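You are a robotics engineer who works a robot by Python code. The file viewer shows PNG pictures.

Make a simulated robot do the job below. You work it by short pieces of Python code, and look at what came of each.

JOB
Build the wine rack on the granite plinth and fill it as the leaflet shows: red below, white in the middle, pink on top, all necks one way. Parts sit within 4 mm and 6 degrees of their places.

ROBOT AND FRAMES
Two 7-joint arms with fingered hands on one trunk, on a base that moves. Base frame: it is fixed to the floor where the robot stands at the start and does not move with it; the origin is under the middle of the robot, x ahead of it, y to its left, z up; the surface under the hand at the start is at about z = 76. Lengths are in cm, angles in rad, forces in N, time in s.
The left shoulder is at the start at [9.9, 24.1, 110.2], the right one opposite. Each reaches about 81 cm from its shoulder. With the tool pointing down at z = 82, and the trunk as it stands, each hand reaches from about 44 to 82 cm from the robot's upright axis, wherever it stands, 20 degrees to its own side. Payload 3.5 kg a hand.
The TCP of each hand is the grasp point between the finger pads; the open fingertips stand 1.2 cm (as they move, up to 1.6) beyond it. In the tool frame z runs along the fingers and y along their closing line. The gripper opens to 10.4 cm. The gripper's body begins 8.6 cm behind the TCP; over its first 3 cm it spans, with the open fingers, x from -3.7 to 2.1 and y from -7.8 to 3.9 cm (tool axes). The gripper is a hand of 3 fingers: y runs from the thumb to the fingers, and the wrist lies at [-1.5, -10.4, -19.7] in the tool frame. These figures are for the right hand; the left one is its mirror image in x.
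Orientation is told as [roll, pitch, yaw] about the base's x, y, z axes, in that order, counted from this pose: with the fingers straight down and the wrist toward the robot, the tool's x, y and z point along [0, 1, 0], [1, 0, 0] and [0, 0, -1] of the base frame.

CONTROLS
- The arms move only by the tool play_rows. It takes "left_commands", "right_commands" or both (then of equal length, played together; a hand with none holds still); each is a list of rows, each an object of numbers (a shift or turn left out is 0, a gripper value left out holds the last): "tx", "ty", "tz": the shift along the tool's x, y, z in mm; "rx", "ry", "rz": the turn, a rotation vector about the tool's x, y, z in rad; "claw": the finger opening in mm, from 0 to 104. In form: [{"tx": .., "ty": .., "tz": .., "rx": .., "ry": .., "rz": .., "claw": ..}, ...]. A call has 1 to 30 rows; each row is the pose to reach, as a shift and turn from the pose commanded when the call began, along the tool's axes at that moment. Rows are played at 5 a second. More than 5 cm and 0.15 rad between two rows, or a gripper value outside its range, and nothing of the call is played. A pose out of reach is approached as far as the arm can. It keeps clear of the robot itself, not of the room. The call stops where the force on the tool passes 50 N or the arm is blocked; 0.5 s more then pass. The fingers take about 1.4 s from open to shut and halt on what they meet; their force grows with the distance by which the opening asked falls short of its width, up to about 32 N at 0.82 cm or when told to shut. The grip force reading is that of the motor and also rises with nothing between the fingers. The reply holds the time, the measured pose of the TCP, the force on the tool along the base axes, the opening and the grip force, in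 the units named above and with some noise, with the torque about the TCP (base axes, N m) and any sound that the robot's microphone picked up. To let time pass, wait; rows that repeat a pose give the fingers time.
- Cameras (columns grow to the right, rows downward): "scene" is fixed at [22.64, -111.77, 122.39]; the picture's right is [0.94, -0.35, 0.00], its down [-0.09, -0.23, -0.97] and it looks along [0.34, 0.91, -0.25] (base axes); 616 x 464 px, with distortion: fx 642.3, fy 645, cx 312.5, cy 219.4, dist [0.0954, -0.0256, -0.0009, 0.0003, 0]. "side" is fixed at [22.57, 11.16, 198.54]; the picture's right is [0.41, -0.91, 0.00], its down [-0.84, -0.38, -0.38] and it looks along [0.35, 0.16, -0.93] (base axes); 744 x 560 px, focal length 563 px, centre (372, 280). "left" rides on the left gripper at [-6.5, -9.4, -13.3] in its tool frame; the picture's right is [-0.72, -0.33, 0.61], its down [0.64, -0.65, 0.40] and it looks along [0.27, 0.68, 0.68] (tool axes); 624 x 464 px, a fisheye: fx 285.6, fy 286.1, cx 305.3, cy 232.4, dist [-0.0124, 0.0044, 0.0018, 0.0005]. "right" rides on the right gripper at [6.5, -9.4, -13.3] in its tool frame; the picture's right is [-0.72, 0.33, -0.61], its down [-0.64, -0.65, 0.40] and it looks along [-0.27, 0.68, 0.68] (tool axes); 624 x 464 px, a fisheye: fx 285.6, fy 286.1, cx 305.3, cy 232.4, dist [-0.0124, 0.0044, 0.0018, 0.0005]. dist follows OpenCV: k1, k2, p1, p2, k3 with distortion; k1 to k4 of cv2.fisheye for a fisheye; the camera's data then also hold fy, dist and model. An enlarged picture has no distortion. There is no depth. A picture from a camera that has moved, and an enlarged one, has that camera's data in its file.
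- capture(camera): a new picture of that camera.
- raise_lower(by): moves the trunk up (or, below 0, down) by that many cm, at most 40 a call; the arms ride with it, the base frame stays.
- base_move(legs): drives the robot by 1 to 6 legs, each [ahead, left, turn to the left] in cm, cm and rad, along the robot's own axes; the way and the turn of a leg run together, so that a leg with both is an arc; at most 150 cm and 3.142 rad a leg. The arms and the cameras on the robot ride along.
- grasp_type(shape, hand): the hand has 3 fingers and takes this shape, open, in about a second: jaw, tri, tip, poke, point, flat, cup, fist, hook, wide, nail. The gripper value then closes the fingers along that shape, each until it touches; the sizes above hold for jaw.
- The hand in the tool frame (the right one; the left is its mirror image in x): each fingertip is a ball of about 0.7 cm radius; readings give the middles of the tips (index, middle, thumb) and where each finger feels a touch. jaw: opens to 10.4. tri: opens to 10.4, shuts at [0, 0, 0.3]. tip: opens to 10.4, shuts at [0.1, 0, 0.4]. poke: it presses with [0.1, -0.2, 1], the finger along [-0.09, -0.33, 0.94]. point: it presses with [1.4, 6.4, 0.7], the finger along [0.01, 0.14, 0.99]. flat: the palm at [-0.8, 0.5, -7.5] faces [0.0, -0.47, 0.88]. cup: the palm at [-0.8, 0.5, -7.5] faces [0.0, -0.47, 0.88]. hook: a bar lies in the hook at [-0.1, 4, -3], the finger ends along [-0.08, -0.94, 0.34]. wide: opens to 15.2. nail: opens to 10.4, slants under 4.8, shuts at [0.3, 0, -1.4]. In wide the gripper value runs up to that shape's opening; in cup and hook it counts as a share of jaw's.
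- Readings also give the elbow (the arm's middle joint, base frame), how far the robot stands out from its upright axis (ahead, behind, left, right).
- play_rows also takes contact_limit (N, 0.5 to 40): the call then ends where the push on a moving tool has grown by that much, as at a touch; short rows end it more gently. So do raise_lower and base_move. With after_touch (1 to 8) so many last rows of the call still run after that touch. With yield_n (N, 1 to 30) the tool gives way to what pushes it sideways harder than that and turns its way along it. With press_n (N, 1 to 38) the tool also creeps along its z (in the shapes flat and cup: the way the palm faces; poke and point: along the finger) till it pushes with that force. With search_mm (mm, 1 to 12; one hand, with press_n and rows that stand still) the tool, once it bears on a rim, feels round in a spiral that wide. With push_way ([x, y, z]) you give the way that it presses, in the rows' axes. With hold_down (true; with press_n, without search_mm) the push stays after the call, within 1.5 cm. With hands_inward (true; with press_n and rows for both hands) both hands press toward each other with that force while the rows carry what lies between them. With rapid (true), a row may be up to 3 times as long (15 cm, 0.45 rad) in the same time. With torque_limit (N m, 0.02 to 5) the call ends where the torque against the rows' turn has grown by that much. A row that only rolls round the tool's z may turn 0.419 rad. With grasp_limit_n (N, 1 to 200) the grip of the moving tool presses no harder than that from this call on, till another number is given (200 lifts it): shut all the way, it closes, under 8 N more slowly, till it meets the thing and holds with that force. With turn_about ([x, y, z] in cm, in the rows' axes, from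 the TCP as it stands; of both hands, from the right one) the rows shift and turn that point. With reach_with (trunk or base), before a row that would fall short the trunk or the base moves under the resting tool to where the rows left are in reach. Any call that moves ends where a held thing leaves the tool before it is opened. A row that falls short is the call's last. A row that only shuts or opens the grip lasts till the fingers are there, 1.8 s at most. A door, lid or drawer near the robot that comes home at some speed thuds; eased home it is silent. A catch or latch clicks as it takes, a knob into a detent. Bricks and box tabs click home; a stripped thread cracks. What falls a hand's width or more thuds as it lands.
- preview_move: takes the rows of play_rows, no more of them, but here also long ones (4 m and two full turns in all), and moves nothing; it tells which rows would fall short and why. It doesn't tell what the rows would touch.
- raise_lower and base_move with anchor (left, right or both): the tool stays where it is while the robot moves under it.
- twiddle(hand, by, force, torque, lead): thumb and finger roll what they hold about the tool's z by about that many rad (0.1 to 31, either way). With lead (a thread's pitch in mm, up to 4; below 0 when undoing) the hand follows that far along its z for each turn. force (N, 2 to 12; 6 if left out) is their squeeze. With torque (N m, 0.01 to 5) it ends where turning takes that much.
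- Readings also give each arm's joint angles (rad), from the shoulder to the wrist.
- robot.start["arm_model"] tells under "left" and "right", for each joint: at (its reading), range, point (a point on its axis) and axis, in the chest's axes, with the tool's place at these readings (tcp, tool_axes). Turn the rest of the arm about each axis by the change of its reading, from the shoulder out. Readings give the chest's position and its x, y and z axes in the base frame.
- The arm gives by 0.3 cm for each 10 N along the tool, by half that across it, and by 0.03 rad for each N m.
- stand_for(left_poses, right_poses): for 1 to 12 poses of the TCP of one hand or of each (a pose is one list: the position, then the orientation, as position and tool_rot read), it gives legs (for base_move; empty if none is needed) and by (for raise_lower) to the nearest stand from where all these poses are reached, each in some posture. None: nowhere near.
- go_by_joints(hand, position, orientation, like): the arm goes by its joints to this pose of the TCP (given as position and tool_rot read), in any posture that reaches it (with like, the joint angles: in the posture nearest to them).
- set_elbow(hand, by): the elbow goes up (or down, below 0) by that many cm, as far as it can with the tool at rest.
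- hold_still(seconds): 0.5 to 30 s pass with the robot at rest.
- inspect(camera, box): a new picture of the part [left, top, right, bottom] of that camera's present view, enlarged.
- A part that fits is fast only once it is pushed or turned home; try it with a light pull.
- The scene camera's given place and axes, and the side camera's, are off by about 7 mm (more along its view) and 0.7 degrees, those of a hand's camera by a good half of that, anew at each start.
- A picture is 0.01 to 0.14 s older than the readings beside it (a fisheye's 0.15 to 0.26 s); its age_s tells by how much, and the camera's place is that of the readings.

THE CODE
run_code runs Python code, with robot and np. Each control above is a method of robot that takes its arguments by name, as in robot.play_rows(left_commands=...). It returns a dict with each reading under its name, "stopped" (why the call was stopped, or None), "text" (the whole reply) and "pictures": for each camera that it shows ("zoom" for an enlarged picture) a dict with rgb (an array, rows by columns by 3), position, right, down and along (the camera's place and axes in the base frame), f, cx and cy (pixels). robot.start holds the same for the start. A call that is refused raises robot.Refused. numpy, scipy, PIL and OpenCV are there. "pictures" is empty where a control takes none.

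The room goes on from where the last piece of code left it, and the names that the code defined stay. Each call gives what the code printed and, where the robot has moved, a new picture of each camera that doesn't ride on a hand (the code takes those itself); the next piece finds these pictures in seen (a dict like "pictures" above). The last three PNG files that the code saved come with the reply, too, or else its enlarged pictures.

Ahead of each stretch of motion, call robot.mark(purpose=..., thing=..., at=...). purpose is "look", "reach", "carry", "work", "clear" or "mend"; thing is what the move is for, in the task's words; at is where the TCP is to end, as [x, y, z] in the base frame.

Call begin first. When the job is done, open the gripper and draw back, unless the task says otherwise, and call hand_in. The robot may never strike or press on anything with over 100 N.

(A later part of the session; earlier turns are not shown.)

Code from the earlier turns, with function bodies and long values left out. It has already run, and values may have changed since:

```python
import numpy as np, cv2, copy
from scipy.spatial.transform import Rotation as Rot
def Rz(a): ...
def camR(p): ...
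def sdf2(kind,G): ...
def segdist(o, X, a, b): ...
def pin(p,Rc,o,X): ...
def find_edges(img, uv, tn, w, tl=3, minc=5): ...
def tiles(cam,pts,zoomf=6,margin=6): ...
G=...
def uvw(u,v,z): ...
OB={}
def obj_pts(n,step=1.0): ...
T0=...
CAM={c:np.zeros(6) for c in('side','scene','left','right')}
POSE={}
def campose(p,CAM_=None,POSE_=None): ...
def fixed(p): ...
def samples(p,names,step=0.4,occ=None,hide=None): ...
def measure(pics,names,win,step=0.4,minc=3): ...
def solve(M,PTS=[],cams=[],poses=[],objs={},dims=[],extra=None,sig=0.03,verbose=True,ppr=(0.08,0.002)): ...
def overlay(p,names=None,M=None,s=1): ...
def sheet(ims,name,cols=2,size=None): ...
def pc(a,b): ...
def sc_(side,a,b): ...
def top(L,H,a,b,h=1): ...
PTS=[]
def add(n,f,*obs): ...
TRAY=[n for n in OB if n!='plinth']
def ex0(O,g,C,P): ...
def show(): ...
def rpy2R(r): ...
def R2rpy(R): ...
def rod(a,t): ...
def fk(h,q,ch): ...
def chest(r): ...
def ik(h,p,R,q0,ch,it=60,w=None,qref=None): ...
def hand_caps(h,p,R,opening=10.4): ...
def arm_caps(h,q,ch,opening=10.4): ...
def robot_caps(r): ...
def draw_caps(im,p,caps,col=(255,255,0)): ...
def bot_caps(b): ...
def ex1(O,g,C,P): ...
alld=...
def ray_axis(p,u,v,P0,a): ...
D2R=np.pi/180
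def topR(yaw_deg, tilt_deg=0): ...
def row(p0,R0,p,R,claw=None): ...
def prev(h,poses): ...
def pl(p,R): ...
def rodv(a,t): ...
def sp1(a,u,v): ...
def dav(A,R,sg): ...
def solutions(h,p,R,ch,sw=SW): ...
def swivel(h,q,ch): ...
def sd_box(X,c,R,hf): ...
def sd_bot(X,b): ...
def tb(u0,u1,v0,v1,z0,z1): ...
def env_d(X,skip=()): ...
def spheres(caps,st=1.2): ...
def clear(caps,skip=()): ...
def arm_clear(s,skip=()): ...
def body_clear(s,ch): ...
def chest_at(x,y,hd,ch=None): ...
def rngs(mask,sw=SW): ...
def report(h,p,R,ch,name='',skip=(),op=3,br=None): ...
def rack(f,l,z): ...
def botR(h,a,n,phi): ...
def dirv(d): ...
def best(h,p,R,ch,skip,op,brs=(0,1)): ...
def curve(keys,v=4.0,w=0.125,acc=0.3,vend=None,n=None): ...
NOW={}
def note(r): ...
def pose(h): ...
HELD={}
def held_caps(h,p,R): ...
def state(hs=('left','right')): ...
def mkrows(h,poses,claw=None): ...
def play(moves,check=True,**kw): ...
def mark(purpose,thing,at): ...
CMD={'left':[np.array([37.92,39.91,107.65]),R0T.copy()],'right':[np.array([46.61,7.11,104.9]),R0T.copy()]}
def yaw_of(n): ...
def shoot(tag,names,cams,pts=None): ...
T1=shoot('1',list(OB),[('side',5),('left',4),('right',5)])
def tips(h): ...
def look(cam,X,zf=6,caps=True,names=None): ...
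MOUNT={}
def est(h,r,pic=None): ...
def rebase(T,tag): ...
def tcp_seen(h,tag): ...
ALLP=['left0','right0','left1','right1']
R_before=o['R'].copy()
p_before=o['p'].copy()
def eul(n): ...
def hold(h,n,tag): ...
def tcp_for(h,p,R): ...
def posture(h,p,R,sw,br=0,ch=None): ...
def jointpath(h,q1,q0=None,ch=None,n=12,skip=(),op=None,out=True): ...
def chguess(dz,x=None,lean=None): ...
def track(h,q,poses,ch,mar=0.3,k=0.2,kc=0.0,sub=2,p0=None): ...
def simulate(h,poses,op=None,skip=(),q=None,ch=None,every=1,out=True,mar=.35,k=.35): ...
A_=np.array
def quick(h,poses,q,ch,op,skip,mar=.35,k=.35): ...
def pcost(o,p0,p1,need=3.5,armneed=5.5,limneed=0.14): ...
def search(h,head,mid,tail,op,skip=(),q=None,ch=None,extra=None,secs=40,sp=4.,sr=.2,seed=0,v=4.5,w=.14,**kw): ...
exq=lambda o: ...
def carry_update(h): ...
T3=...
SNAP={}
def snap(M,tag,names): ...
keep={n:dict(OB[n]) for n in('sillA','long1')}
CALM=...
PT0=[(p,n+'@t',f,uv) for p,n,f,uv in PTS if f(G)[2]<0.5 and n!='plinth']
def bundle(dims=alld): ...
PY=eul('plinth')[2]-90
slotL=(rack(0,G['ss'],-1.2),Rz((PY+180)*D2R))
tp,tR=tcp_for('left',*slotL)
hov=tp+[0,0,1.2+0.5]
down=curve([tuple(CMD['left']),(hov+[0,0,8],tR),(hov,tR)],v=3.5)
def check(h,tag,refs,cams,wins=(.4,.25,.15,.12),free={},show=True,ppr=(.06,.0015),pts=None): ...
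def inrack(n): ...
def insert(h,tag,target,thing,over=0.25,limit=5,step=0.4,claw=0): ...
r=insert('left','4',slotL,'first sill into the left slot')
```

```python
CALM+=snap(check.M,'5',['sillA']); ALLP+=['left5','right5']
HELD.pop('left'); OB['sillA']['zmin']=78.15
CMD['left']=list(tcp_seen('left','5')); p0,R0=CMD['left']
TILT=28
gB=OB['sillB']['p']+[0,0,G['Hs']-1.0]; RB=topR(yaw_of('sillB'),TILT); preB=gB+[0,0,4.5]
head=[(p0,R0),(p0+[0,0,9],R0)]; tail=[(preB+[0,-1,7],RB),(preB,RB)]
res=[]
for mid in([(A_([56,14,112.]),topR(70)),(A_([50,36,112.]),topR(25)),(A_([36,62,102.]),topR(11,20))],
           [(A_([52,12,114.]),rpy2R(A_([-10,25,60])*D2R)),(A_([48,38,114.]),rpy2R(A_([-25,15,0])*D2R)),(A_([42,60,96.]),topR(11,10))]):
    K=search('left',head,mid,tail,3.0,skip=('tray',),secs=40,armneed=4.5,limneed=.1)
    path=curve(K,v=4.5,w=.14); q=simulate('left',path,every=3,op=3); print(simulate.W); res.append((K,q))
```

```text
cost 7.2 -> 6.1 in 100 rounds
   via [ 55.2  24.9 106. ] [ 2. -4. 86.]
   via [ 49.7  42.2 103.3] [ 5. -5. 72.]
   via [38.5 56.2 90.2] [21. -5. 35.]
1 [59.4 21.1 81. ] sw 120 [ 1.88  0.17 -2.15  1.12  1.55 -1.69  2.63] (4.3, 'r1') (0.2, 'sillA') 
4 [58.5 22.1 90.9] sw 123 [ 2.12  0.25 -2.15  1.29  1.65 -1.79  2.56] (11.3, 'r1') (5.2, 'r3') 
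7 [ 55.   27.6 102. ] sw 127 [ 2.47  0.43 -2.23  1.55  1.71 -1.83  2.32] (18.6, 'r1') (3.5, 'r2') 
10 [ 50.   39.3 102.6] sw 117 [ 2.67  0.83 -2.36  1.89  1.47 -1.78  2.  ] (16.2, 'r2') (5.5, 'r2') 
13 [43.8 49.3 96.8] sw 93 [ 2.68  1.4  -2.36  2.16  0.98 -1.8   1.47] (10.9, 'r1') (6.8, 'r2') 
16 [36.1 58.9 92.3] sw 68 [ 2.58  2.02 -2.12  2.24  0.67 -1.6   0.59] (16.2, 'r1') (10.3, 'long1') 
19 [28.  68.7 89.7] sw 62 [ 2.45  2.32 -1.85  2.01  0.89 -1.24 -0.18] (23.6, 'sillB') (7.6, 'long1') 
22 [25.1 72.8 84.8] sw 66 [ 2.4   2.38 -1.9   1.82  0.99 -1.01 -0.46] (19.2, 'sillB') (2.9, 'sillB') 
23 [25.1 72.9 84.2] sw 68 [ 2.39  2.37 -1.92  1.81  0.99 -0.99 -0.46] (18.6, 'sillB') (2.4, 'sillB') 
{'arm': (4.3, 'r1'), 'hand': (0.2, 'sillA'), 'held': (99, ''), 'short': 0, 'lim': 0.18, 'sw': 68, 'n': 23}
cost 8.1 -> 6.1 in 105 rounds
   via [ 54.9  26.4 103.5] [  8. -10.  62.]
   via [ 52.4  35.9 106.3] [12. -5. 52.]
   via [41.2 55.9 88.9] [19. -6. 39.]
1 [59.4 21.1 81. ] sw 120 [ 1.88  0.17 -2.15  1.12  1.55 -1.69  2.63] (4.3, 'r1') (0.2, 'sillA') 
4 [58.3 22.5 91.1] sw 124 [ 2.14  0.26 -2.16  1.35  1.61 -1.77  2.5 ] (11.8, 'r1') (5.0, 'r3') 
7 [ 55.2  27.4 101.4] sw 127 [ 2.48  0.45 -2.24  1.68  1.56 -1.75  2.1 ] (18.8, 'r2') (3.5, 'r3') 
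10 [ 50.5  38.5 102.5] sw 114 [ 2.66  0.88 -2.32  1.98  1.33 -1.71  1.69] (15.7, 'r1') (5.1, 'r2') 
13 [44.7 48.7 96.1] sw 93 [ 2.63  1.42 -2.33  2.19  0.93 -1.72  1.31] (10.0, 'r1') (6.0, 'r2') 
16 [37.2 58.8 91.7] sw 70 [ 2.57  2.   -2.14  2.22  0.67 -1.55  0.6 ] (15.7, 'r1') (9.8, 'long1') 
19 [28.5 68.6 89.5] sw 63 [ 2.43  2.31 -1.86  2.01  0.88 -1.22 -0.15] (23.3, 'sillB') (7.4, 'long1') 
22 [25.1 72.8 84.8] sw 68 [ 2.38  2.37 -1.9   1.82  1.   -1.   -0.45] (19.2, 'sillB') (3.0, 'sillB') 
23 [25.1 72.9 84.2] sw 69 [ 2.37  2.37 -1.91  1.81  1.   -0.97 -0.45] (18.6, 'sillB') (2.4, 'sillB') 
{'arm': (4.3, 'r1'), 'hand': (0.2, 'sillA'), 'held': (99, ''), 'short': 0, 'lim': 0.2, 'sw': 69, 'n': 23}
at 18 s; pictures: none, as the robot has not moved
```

```python
mid=[(A_([57,22,109.]),topR(80)),(A_([49,43,106.]),topR(55,5)),(A_([36,60,93.]),topR(25,20))]
Kret=head+mid+tail; ret=curve(Kret,v=4.5,w=.14); q=simulate('left',ret,every=3,op=3); print(simulate.W)
q=simulate('left',curve([(preB,RB),(gB,RB)],v=2),q=q,op=2.4,every=9); print(simulate.W)
HELD['left']=('sillB',(OB['sillB']['p']-gB)@RB,RB.T@OB['sillB']['R'])
slotR=(rack(0,-G['ss'],-1.2),Rz(PY*D2R)); tp,tR=tcp_for('left',*slotR); hov=tp+[0,0,1.7]; print(tp,np.degrees(R2rpy(tR)),tR[:,2])
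hd=[(gB,RB),(gB+[0,0,9],RB)]; tl=[(hov+[0,0,9],tR),(hov,tR)]
md=[(A_([38,58,108.]),topR(0,15)),(A_([50,32,114.]),topR(-25,15)),(A_([60,2,104.]),topR(-65,25))]
K=search('left',hd,md,tl,1.4,skip=('tray',),q=q,secs=40,armneed=6,need=4.5,limneed=.1)
path=curve(K,v=4.7,w=.14); simulate('left',path,q=q,every=2,op=1.4); print(simulate.W); KB=K
HELD.pop('left')
```

```text
1 [59.5 21.1 81. ] sw 120 [ 1.88  0.17 -2.15  1.12  1.55 -1.69  2.63] (4.3, 'r1') (0.2, 'sillA') 
4 [58.9 21.5 91. ] sw 122 [ 2.12  0.24 -2.14  1.28  1.64 -1.78  2.55] (11.3, 'r1') (5.7, 'r3') 
7 [ 56.4  25.1 103.3] sw 125 [ 2.46  0.41 -2.17  1.51  1.7  -1.8   2.25] (18.6, 'r1') (5.8, 'r2') 
10 [ 51.3  36.2 106.2] sw 113 [ 2.71  0.82 -2.26  1.84  1.53 -1.74  1.82] (20.8, 'r2') (6.1, 'r2') 
13 [ 45.3  47.2 102. ] sw 89 [ 2.76  1.36 -2.24  2.08  1.17 -1.78  1.31] (17.0, 'r1') (13.0, 'r2') 
16 [38.2 56.8 96.4] sw 67 [ 2.66  1.88 -2.06  2.17  0.88 -1.69  0.61] (18.2, 'r1') (12.6, 'r1') 
19 [30.1 66.4 92.1] sw 57 [ 2.56  2.25 -1.86  2.06  0.88 -1.42 -0.09] (23.9, 'r1') (10.0, 'long1') 
22 [25.3 72.4 86.3] sw 60 [ 2.5   2.39 -1.87  1.85  0.97 -1.13 -0.49] (20.6, 'sillB') (4.4, 'sillB') 
24 [25.1 72.9 84.2] sw 62 [ 2.48  2.4  -1.92  1.81  0.97 -1.05 -0.51] (18.7, 'sillB') (2.4, 'sillB') 
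{'arm': (4.3, 'r1'), 'hand': (0.2, 'sillA'), 'held': (99, ''), 'short': 0, 'lim': 0.17, 'sw': 63, 'n': 24}
1 [25.1 72.9 83.8] sw 64 [ 2.46  2.4  -1.93  1.8   0.97 -1.03 -0.5 ] (18.4, 'sillB') (1.9, 'sillB') 
6 [25.1 72.9 79.7] sw 72 [ 2.4   2.39 -2.04  1.75  0.94 -0.85 -0.44] (14.6, 'sillB') (0.2, 'sillB') 
{'arm': (14.6, 'sillB'), 'hand': (0.2, 'sillB'), 'held': (99, ''), 'short': 0, 'lim': 0.16, 'sw': 72, 'n': 6}
[ 65.47 -12.76  79.99] [ 28.     0.   -80.39] [ 0.46  0.08 -0.88]
cost 16.4 -> 9.7 in 70 rounds
   via [39.2 54.7 94.6] [ 30. -14. -33.]
   via [ 50.7  33.4 113.5] [ 28.  -9. -16.]
   via [52.7  9.1 97.7] [ 35. -14. -66.]
1 [25.1 72.9 80.6] sw 73 [ 2.37  2.38 -2.02  1.77  0.96 -0.86 -0.43] (17.7, 'tray') (1.2, 'long1') (0.2, 'tray') 
3 [26.5 71.1 85.8] sw 72 [ 2.28  2.36 -1.87  1.87  1.08 -0.94 -0.45] (22.2, 'long1') (4.0, 'long1') (3.0, 'long1') 
5 [30.9 65.2 91. ] sw 70 [ 2.26  2.33 -1.77  2.03  1.24 -0.99 -0.51] (23.9, 'r1') (9.0, 'long1') (7.2, 'long1') 
7 [35.7 58.5 94.7] sw 68 [ 2.27  2.26 -1.73  2.16  1.32 -1.   -0.49] (23.9, 'r1') (12.7, 'long1') (11.0, 'long2') 
9 [40.2 51.7 98.7] sw 68 [ 2.3   2.1  -1.71  2.27  1.3  -1.05 -0.3 ] (21.9, 'r1') (16.6, 'r1') (13.1, 'r1') 
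11 [ 44.2  44.8 103.1] sw 70 [ 2.33  1.85 -1.66  2.35  1.24 -1.17  0.  ] (19.2, 'r1') (11.7, 'r2') (7.1, 'r1') 
13 [ 47.6  37.3 106.8] sw 76 [ 2.36  1.54 -1.63  2.35  1.2  -1.29  0.3 ] (18.4, 'r1') (7.5, 'r2') (4.4, 'r2') 
15 [ 50.2  28.7 107.5] sw 86 [ 2.34  1.27 -1.64  2.35  1.15 -1.29  0.49] (17.6, 'r1') (6.2, 'r2') (4.7, 'r2') 
17 [ 52.   20.3 104.7] sw 93 [ 2.24  1.07 -1.68  2.35  1.02 -1.17  0.58] (14.8, 'r1') (7.7, 'r2') (7.2, 'r3') 
19 [ 54.   12.3 100.8] sw 97 [ 2.12  0.86 -1.72  2.26  0.88 -1.03  0.58] (12.3, 'r1') (12.7, 'r1') (15.2, 'r2') 
21 [56.8  4.5 97.1] sw 100 [ 2.03  0.62 -1.75  2.04  0.86 -0.89  0.49] (10.3, 'r1') (16.1, 'r1') (15.6, 'plinth') 
23 [60.3 -3.1 93.6] sw 103 [ 1.97  0.35 -1.8   1.7   0.99 -0.73  0.28] (7.6, 'r1') (14.2, 'plinth') (12.1, 'plinth') 
25 [63.8 -9.8 88.9] sw 105 [ 1.88  0.06 -1.84  1.26  1.28 -0.61 -0.09] (5.3, 'r1') (7.6, 'g3') (7.6, 'plinth') 
27 [ 65.3 -12.5  84. ] sw 101 [ 1.74 -0.09 -1.83  0.95  1.42 -0.57 -0.36] (4.8, 'r1') (4.3, 'g3') (2.8, 'plinth') 
29 [ 65.5 -12.8  81.7] sw 100 [ 1.69 -0.12 -1.83  0.89  1.42 -0.55 -0.41] (4.7, 'r1') (2.2, 'plinth') (0.5, 'plinth') 
{'arm': (4.7, 'r1'), 'hand': (1.2, 'long1'), 'held': (0.2, 'tray'), 'short': 0, 'lim': 0.16, 'sw': 101, 'n': 29}
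at 18 s; pictures: none, as the robot has not moved
```

```python
def release(h,thing,claw,to):
    mark('clear',thing,to); return play({h:([tuple(CMD[h])],claw)},check=False)
print(robot.preview_move(left_commands=mkrows('left',ret))['text'])
r=release('left','first sill',30,p0); state(['left'])
mark('reach','second sill of the wine rack',gB)
r=play({'left':(ret,[30]*12+[25]*(len(ret)-12))}); state(['left'])
def survey(tag,free,refs,cams,wins=(.35,.2,.12),show=True,ppr=(.06,.0015),pts=None):
    T=shoot(tag,list(free),cams,pts); rebase(T,tag); poses=sorted(set(p['pose'] for p in T if p['cam'] in MOUNT))
    for win in wins:
        M=measure(T,list(free)+refs,win); sd=solve(M,poses=poses,objs=free,ppr=ppr,verbose=win==wins[-1])
    print([(k,POSE[k][:3],np.degrees(POSE[k][3:])) for k in poses])
    if show:
        ims=[overlay(p) for p in T]; sheet(ims[:6],'a.png',3,size=.7)
        if len(ims)>6: sheet(ims[6:12],'b.png',3,size=.7)
    check.T=T; check.M=M
survey('6',{'sillA':range(6),'sillB':[0,1,5]},['plinth','long1','long2','mid1'],[('side',6),('scene',6),('left',4)])
print(inrack('sillA'),OB['sillB']['p'],eul('sillB'))
```

```text
every row is in reach
left fingertips at the last pose, as now bent (base frame): [[25.9, 72.6, 83.4], [25.7, 74.1, 84.2], [23.6, 72.6, 83.8]]
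left pos [59.45 20.97 79.96] rpy [-1.72 -1.83 98.43] | cmd err [-0.01 -0.11 -0.07] [-0.11 -0.01 -0.16] | fk-pos [-0.07 -0.02 -0.  ] 
   F [-0.2, 0.2, -1.3] M [0.01, -0.02, -0.01] grip 3.17 0.1 q [1.862, 0.169, -2.147, 1.11, 1.534, -1.679, 2.639] sw 120
t 18.8 chest [7.84, -0.04, 110.73] lean 12.6 base [0.15, 0.03, 0.0] stopped: None
left pos [25.17 72.94 83.98] rpy [27.67  0.17 11.23] | cmd err [ 0.09  0.   -0.19] [-0.35  0.11  0.01] | fk-pos [-0.05 -0.02 -0.07] 
   F [1.1, -0.5, -0.3] M [0.01, 0.04, 0.01] grip 2.33 0.1 q [2.468, 2.393, -1.932, 1.799, 0.963, -1.033, -0.496] sw 64
t 24.2 chest [7.79, 0.0, 111.0] lean 12.5 base [0.15, 0.03, 0.0] stopped: None
   {'side6': (365, 0.027), 'scene6': (613, 0.018), 'left6': (416, 0.028)}
[('left6', array([-0.05,  0.  , -0.07]), array([0.01, 0.02, 0.  ]))]
(array([-0.02, 17.12, -1.12]), array([ -1.76,  -0.06, 179.84])) [25.1  72.95 76.51] [  0.     0.   101.42]
at 24 s; pictures: scene, side, a.png, b.png
```

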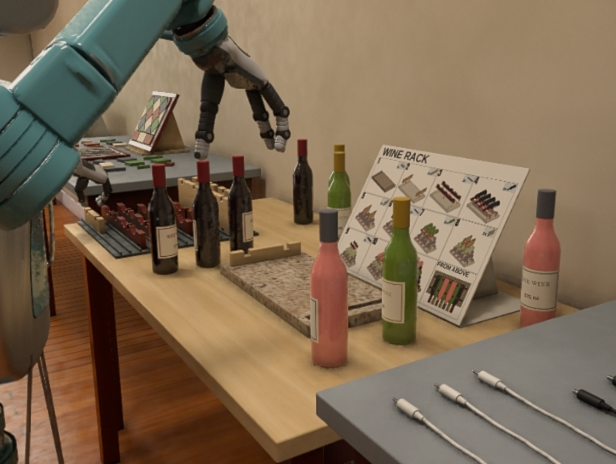

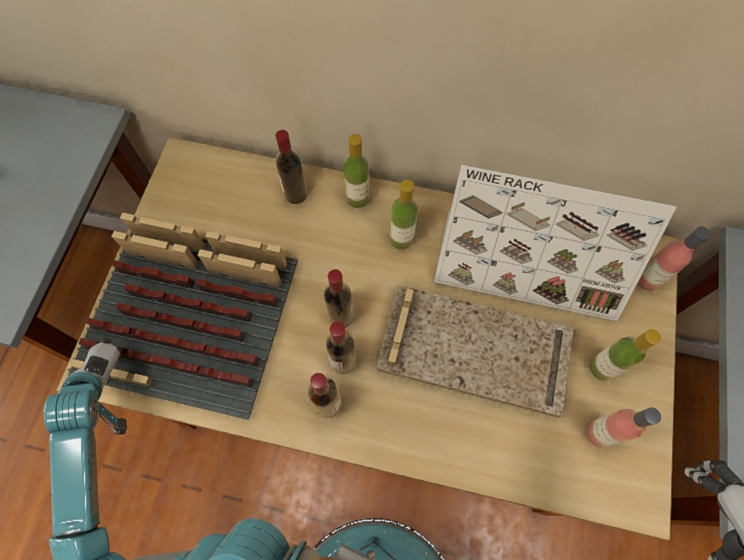

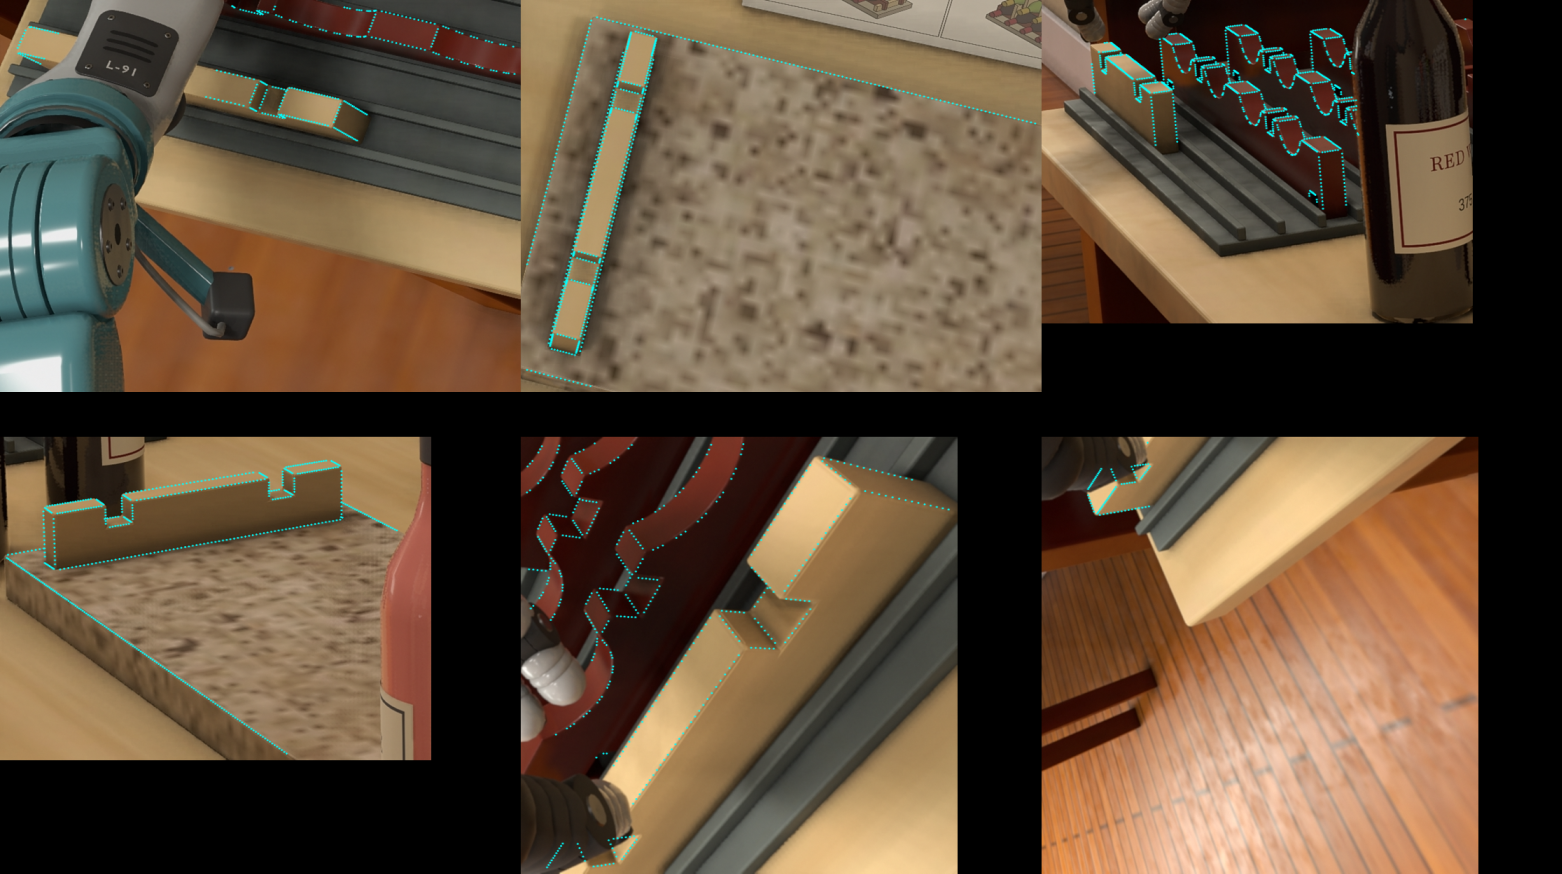

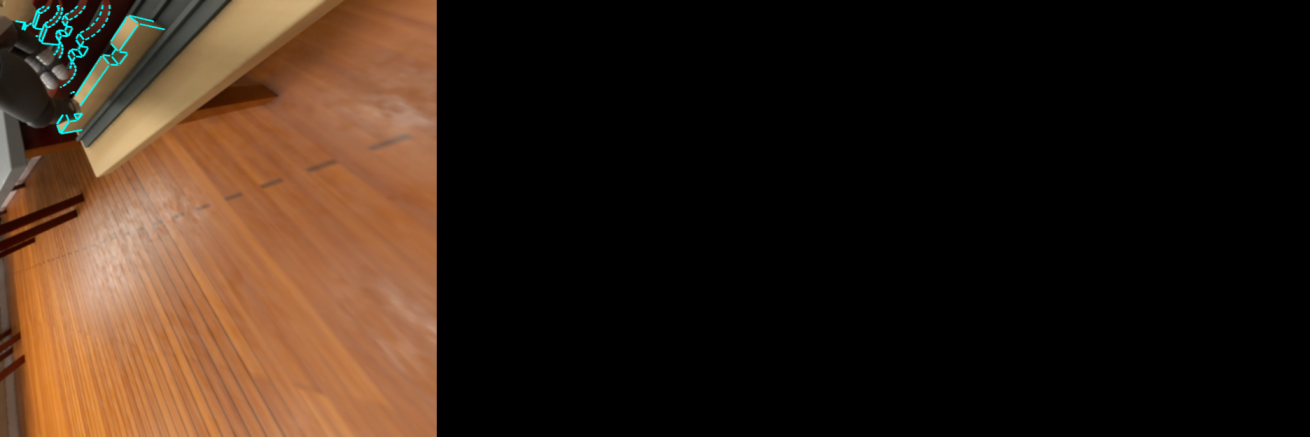

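```python
def grab(h,tag,gp,Rg,thing,claw,v=2.0):
    CMD[h]=list(tcp_seen(h,tag)); p0=CMD[h][0]
    ps=curve([tuple(CMD[h]),(gp+(p0-gp)*[0,0,.6],Rg),(gp,Rg)],v=v); mark('reach',thing,gp)
    r=play({h:(ps+[ps[-1]],[claw]*len(ps)+[0])}); state([h]); print(NOW.get(h+'_touch'),NOW[h+'_fingertips']); return r
gB=OB['sillB']['p']+[0,0,G['Hs']-1.0]; RB=topR(yaw_of('sillB'),TILT)
r=grab('left','6',gB,RB,'second sill of the wine rack',25)
survey('7',{'sillB':range(6)},['long1','long2','mid1'],[('side',6),('scene',6),('left',4)]); print(OB['sillB']['p'],eul('sillB')); hold('left','sillB','7')
```

```text
left pos [24.9  72.9  79.61] rpy [28.07  0.   11.12] | cmd err [-0.2  -0.05 -0.06] [ 0.07  0.01 -0.3 ] | fk-pos [-0.01 -0.04  0.09] 
   F [0.9, 0.5, 1.3] M [0.01, -0.01, 0.01] grip 1.0 31.8 q [2.388, 2.393, -2.04, 1.758, 0.944, -0.846, -0.438] sw 73
t 26.8 chest [7.86, -0.1, 110.7] lean 12.7 base [0.15, 0.03, 0.0] stopped: None
[[-0.48, 0.84, 0.38], [1.11, 0.94, 0.36], [0.18, -0.66, 0.22]] [[-0.48, 1.36, 0.38], [1.07, 1.31, 0.4], [-0.01, -1.01, 0.22]]
   {'side7': (129, 0.026), 'scene7': (354, 0.022), 'left7': (145, 0.017)}
[('left7', array([ 0.01,  0.08, -0.02]), array([ 0.03,  0.02, -0.  ]))]
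[25.21 72.96 76.56] [ -3.03  -0.1  102.16]
in hand [-1.49  0.26  2.71] [ -2.74 -28.06  -1.64]
at 27 s; pictures: scene, side, a.png
```

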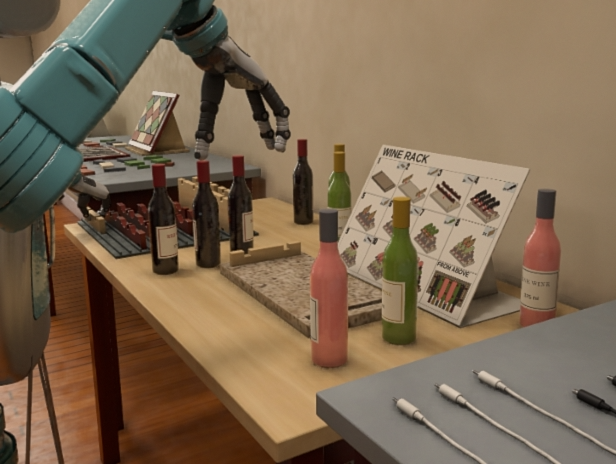

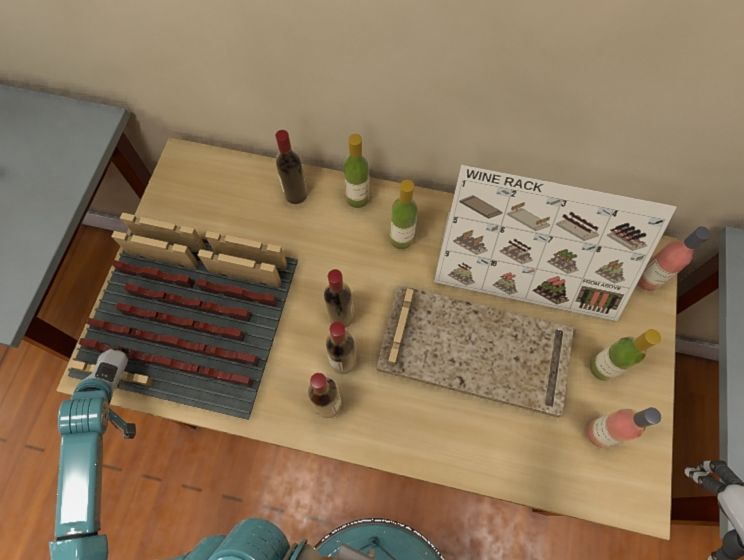

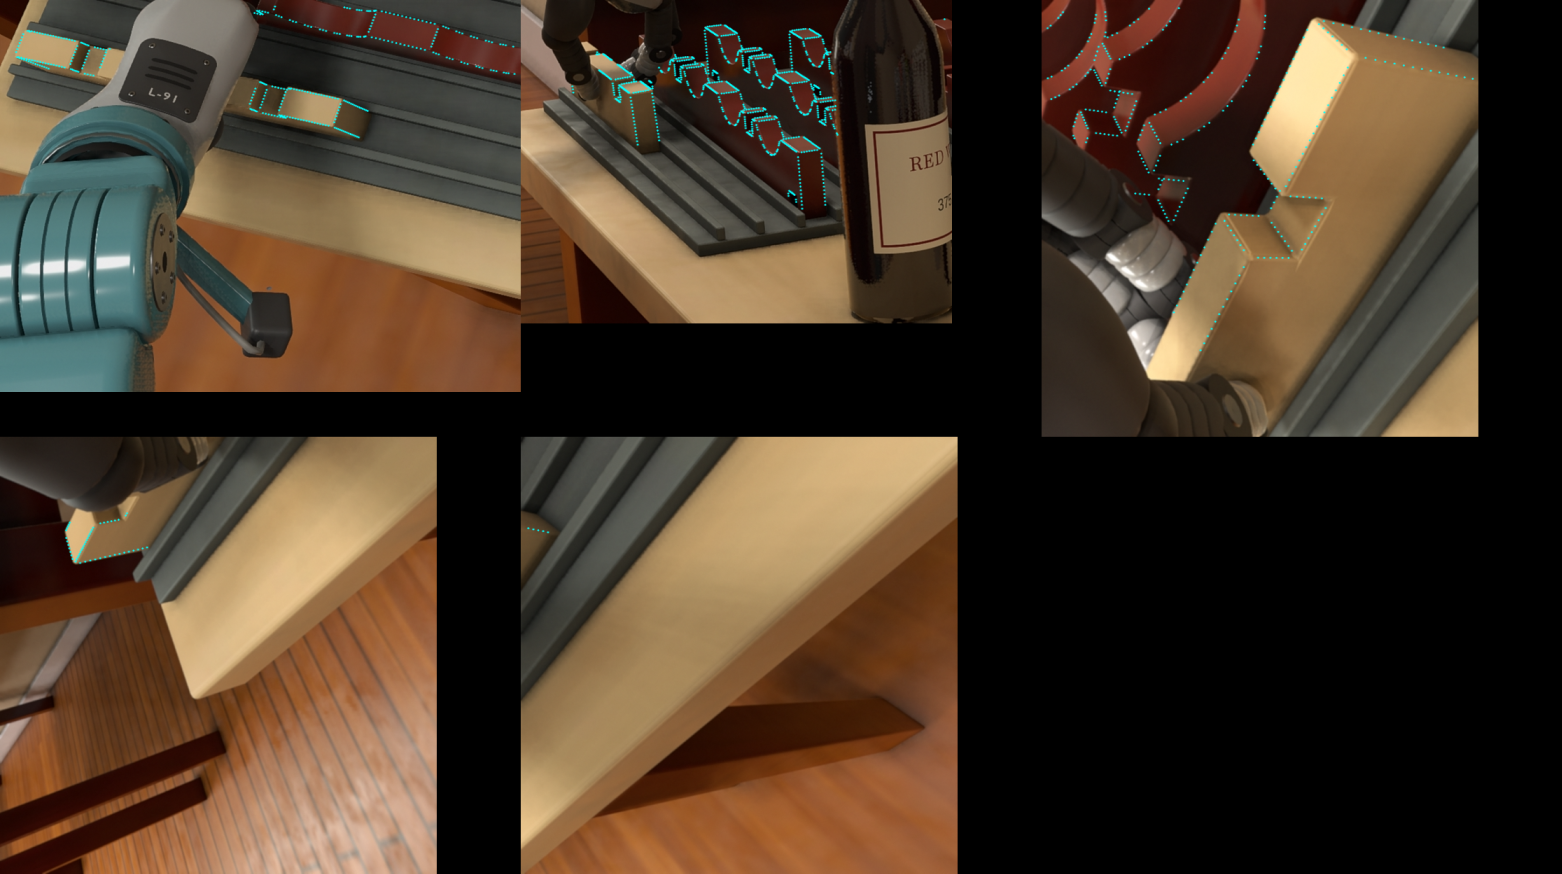

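```python
CMD['left']=list(tcp_seen('left','7')); p0,R0=CMD['left']
tp,tR=tcp_for('left',*slotR); hov=tp+[0,0,1.2+1.0]
K=[(p0,R0),(p0+[0,0,10],R0),(A_([39,55,98.]),rpy2R(A_([28,-10,-15])*D2R)),(A_([51,33,116.]),rpy2R(A_([28,-8,-25])*D2R)),(A_([55,6,100.]),rpy2R(A_([30,-8,-66])*D2R)),(hov+[0,0,9],tR),(hov,tR)]
path=curve(K,v=4.8,w=.145)
for mar,k in[(.2,.3),(.5,.3)]: simulate('left',path,op=1.4,out=False,mar=mar,k=k); print(simulate.W)
simulate('left',path,every=2,op=1.4); print(simulate.W)
if len(path)<=30 and simulate.W['arm'][0]>4:
    mark('carry','second sill to the right slot of the plinth',tp); r=play({'left':(path,0)})
    if r:
        state(['left']); check('left','8',['plinth'],[('side',6),('scene',6),('left',4),('right',5)],wins=(.6,.4,.25,.15,.12)); print(inrack('sillB'))
```

```text
{'arm': (5.2, 'r1'), 'hand': (1.3, 'long1'), 'held': (0.2, 'tray'), 'short': 0, 'lim': 0.18, 'sw': 97, 'n': 29}
{'arm': (4.3, 'r1'), 'hand': (1.3, 'long1'), 'held': (0.2, 'tray'), 'short': 0, 'lim': 0.19, 'sw': 92, 'n': 29}
1 [25.  72.9 80.6] sw 73 [ 2.36  2.38 -2.01  1.77  0.96 -0.85 -0.43] (17.7, 'tray') (1.3, 'long1') (0.2, 'tray') 
3 [26.1 71.4 86.2] sw 72 [ 2.27  2.35 -1.86  1.87  1.05 -0.96 -0.4 ] (22.4, 'long1') (4.5, 'long1') (3.6, 'long1') 
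5 [30.3 65.9 92.4] sw 69 [ 2.25  2.3  -1.72  2.05  1.14 -1.08 -0.35] (23.9, 'r1') (10.3, 'long1') (8.6, 'long1') 
7 [35.1 59.3 96.8] sw 67 [ 2.27  2.2  -1.66  2.2   1.19 -1.16 -0.25] (23.9, 'r1') (14.8, 'long2') (13.0, 'long2') 
9 [ 39.7  52.4 101.1] sw 67 [ 2.3   2.01 -1.61  2.29  1.23 -1.24 -0.09] (22.1, 'r1') (17.6, 'r1') (13.8, 'r1') 
11 [ 43.9  45.4 105.6] sw 69 [ 2.33  1.76 -1.56  2.3   1.27 -1.33  0.08] (21.0, 'r1') (13.6, 'r2') (8.2, 'r1') 
13 [ 47.6  37.7 109.3] sw 74 [ 2.35  1.48 -1.53  2.27  1.3  -1.38  0.23] (21.3, 'r1') (9.7, 'r2') (6.8, 'r2') 
15 [ 50.6  29.  110.2] sw 82 [ 2.33  1.23 -1.54  2.23  1.31 -1.34  0.33] (21.1, 'r1') (9.0, 'r2') (7.5, 'r2') 
17 [ 52.9  20.3 107.7] sw 90 [ 2.25  1.02 -1.57  2.21  1.24 -1.21  0.38] (18.7, 'r1') (9.8, 'r2') (8.8, 'r3') 
19 [ 55.   12.1 103.8] sw 95 [ 2.14  0.81 -1.61  2.12  1.13 -1.08  0.38] (15.3, 'r1') (15.2, 'r2') (16.5, 'r2') 
21 [57.6  4.2 99.6] sw 97 [ 2.04  0.57 -1.66  1.93  1.09 -0.96  0.29] (11.3, 'r1') (17.9, 'r1') (18.3, 'plinth') 
23 [60.8 -3.4 95.3] sw 99 [ 1.95  0.31 -1.69  1.61  1.16 -0.84  0.09] (7.1, 'r1') (15.5, 'g3') (14.0, 'plinth') 
25 [64.  -9.9 89.8] sw 98 [ 1.84  0.04 -1.72  1.19  1.31 -0.75 -0.24] (4.7, 'r1') (7.4, 'g3') (8.6, 'plinth') 
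27 [ 65.4 -12.4  84.5] sw 95 [ 1.71 -0.11 -1.72  0.91  1.38 -0.68 -0.45] (5.1, 'r1') (4.3, 'g3') (3.3, 'plinth') 
29 [ 65.5 -12.7  82.1] sw 94 [ 1.66 -0.14 -1.73  0.85  1.38 -0.65 -0.49] (5.3, 'r1') (2.5, 'plinth') (1.0, 'plinth') 
{'arm': (4.7, 'r1'), 'hand': (1.3, 'long1'), 'held': (0.2, 'tray'), 'short': 0, 'lim': 0.19, 'sw': 94, 'n': 29}
left pos [ 65.61 -12.68  82.39] rpy [ 28.25   2.75 -81.13] | cmd err [ 0.12 -0.02  0.26] [-0.24 -0.24  0.17] | fk-pos [-0.16 -0.09 -0.04] 
   F [-0.1, 0.0, -0.3] M [0.01, 0.01, 0.01] grip 0.94 31.7 q [1.625, -0.133, -1.641, 0.857, 1.292, -0.693, -0.496] sw 89
t 33.1 chest [7.84, -0.11, 110.73] lean 12.7 base [0.15, 0.03, 0.0] stopped: None
   {'side8': (114, 0.026), 'scene8': (110, 0.013), 'left8': (182, 0.008), 'right8': (128, 0.018)}
sd [np.float64(0.012), np.float64(0.013), np.float64(0.011), np.float64(0.217), np.float64(0.088), np.float64(0.065)] [('left8', array([-0.15, -0.13, -0.04]), array([-0.07,  0.09, -0.03])), ('right8', array([-0.01, -0.05, -0.03]), array([-0.09,  0.04, -0.  ]))]
in hand [-1.58  0.05  2.72] [  0.6  -27.9    0.16]
(array([ -0.2 , -17.04,   1.18]), array([ 3.3 , -0.27, -0.81]))
at 33 s; pictures: scene, side, a.png
```

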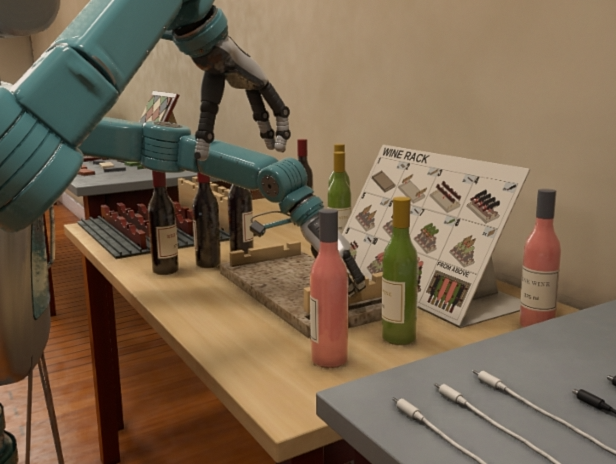

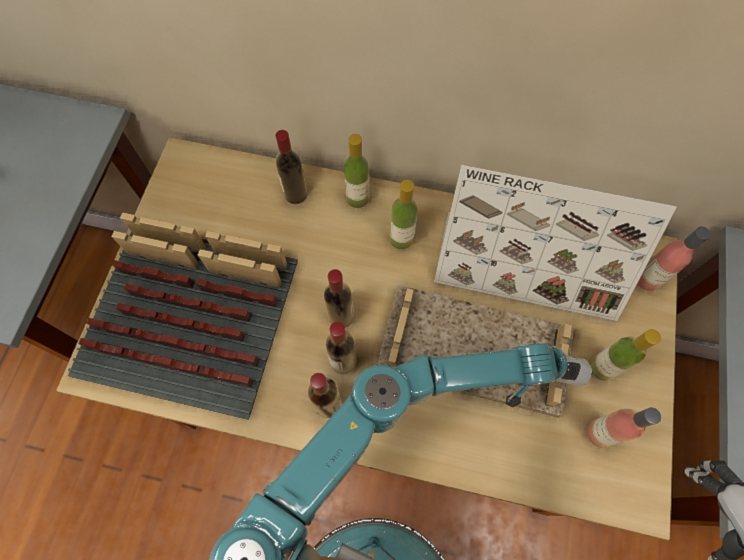

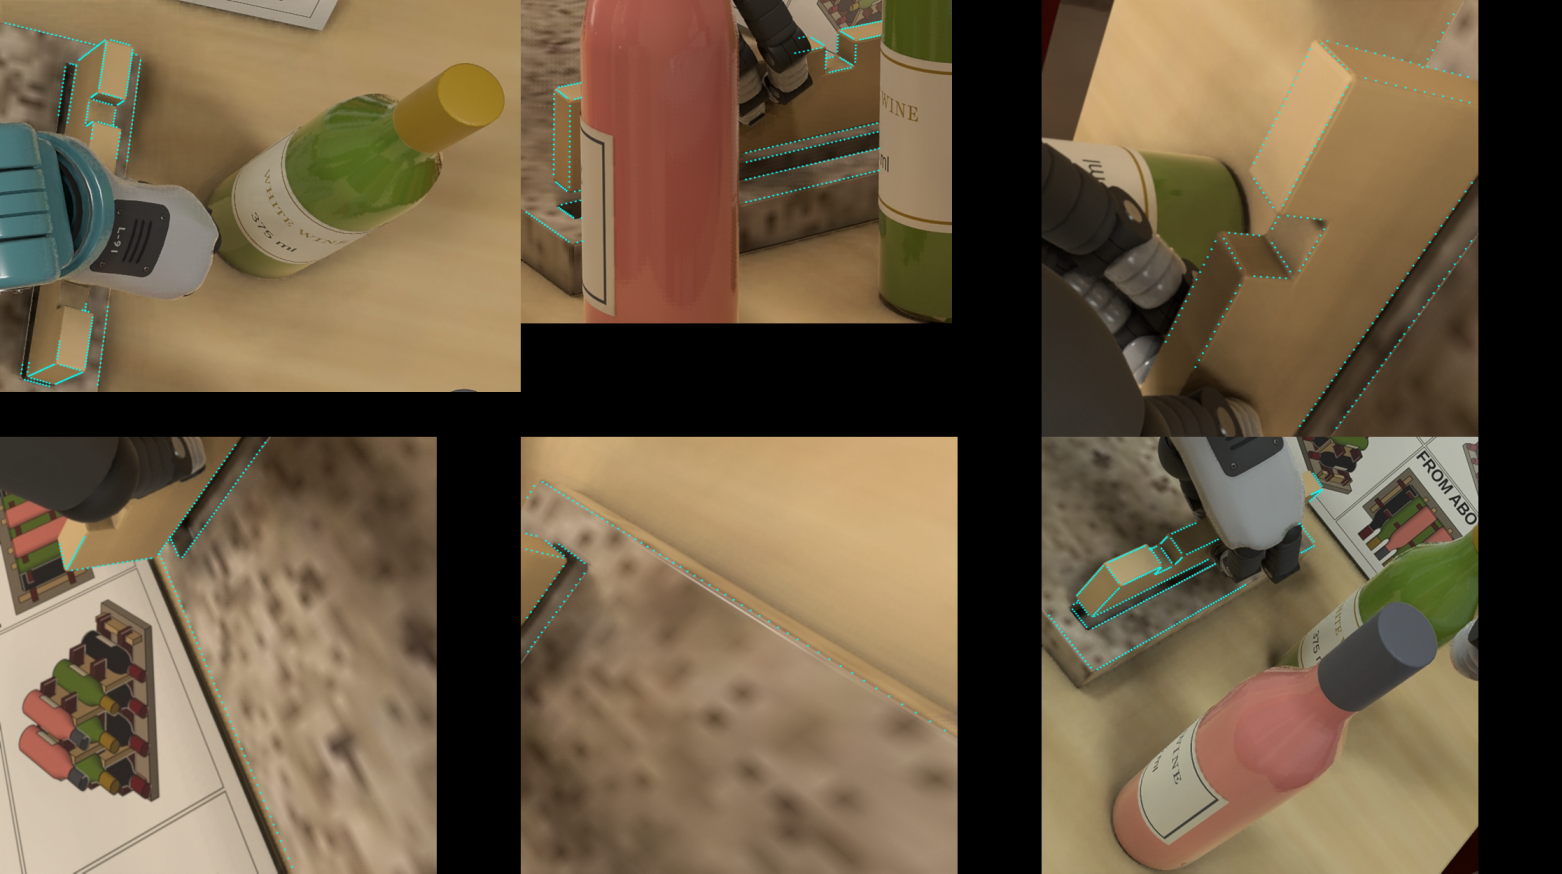

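```python
CALM+=snap(check.M,'8',['sillB']); ALLP+=['left8','right8']; bundle()
PY=eul('plinth')[2]-90
OB['sillB'].update(p=SNAP['sillB@8']['p'],R=SNAP['sillB@8']['R']); hold('left','sillB','8'); print(inrack('sillB'))
OB['sillA'].update(p=SNAP['sillA@5']['p'],R=SNAP['sillA@5']['R'])
slotR=(rack(0,-G['ss'],-1.15),Rz(PY*D2R))
def near(h,tag,target,gap,thing,claw=0,n=3):
    CMD[h]=list(tcp_seen(h,tag)); tp,tR=tcp_for(h,*target); goal=(tp+[0,0,gap],tR)
    ps=curve([tuple(CMD[h]),goal],v=1.5,w=.04); mark('carry',thing,tp)
    r=play({h:(ps,claw)}); state([h]); return r
r=near('left','8',slotR,1.15+0.3,'second sill into the right slot')
check('left','9',['plinth'],[('side',6),('scene',6),('left',4),('right',5)],show=False); print(inrack('sillB'))
```

```text
{'side0': (1018, 0.017), 'scene0': (712, 0.016), 'left0': (1440, 0.019), 'right0': (298, 0.016), 'side1': (1348, 0.019), 'left1': (823, 0.022), 'right1': (861, 0.025), 'side3': (93, 0.017), 'scene3': (97, 0.014), 'left3': (685, 0.016), 'side5': (95, 0.029), 'scene5': (199, 0.011), 'left5': (133, 0.01), 'right5': (199, 0.013), 'side8': (114, 0.02), 'scene8': (110, 0.012), 'left8': (182, 0.008), 'right8': (128, 0.018)}
side [ 0.19 -0.18  1.18] [-0.04 -0.1  -0.21]
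scene [ 0.58  1.04 -0.61] [ 0.38 -0.43  0.67]
left [-0.2   0.07 -0.63] [ 0.15 -0.14 -0.01]
right [ 0.19  0.   -0.27] [-0.21 -0.43 -0.15]
left0 [ 0.02  0.02 -0.03] [ 0.01 -0.06  0.1 ]
right0 [-0.03 -0.03  0.01] [-0.06  0.    0.05]
left1 [-0.03  0.02 -0.01] [-0.01 -0.01  0.06]
right1 [0.01 0.08 0.  ] [ 0.07  0.07 -0.02]
left3 [ 0.01 -0.06  0.02] [-0.11 -0.   -0.19]
left5 [0.02 0.05 0.03] [ 0.04  0.   -0.01]
right5 [ 0.01 -0.    0.02] [ 0.04 -0.05 -0.02]
left8 [-0.01 -0.02 -0.  ] [-0.03  0.02  0.02]
right8 [-0.01 -0.04 -0.03] [-0.06  0.03  0.  ]
plinth [62.68  4.09 78.11] [ 0.    0.   99.65] [np.float64(0.032), np.float64(0.044), np.float64(0.146), np.float64(0.001)] tray z [36.36 64.84 76.6 ]
{'t': 1.388, 'nw': 1.545, 'pitch': 8.518, 'Lp': 17.004, 'Hs': 4.154, 'ds': 1.209, 'Hp': 9.734, 'dpb': 1.188, 'dpt': 1.249, 'rs': 4.807, 'L4': 37.98, 'L3': 28.489, 'L2': 17.933, 'Hr': 4.129, 'drb': 1.222, 'drt': 1.159, 'ss': 17.041, 'cw': 5.139, 'cd': 1.495, 'PL': 40.029, 'PW': 19.953, 'sw': 1.681, 'sl': 17.183}
in hand [-1.67  0.11  2.64] [  0.52 -27.96   0.15]
(array([ -0.21, -17.02,   1.18]), array([ 3.26, -0.29, -0.8 ]))
left pos [ 65.76 -12.47  81.59] rpy [ 28.07  -0.29 -80.56] | cmd err [0.02 0.07 0.06] [ 0.26 -0.07 -0.22] | fk-pos [-0.04 -0.02 -0.11] 
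   F [-0.2, 0.4, -0.9] M [0.01, -0.04, -0.01] grip 0.94 31.7 q [1.595, -0.101, -1.634, 0.88, 1.272, -0.637, -0.478] sw 88
t 34.4 chest [7.84, -0.11, 110.73] lean 12.7 base [0.15, 0.03, 0.0] stopped: None
   {'side9': (134, 0.024), 'scene9': (90, 0.016), 'left9': (177, 0.009), 'right9': (142, 0.02)}
sd [np.float64(0.012), np.float64(0.014), np.float64(0.012), np.float64(0.212), np.float64(0.087), np.float64(0.066)] [('left9', array([-0.01, -0.07,  0.02]), array([-0.08,  0.06,  0.01])), ('right9', array([ 0.02, -0.  , -0.  ]), array([-0.01, -0.04,  0.04]))]
in hand [-1.64  0.1   2.63] [  0.36 -27.95   0.14]
(array([  0.02, -17.04,   0.34]), array([ 0.12, -0.04, -0.29]))
at 34 s; pictures: scene, side, 240_zoom.png, 241_zoom.png, 243_zoom.png
```

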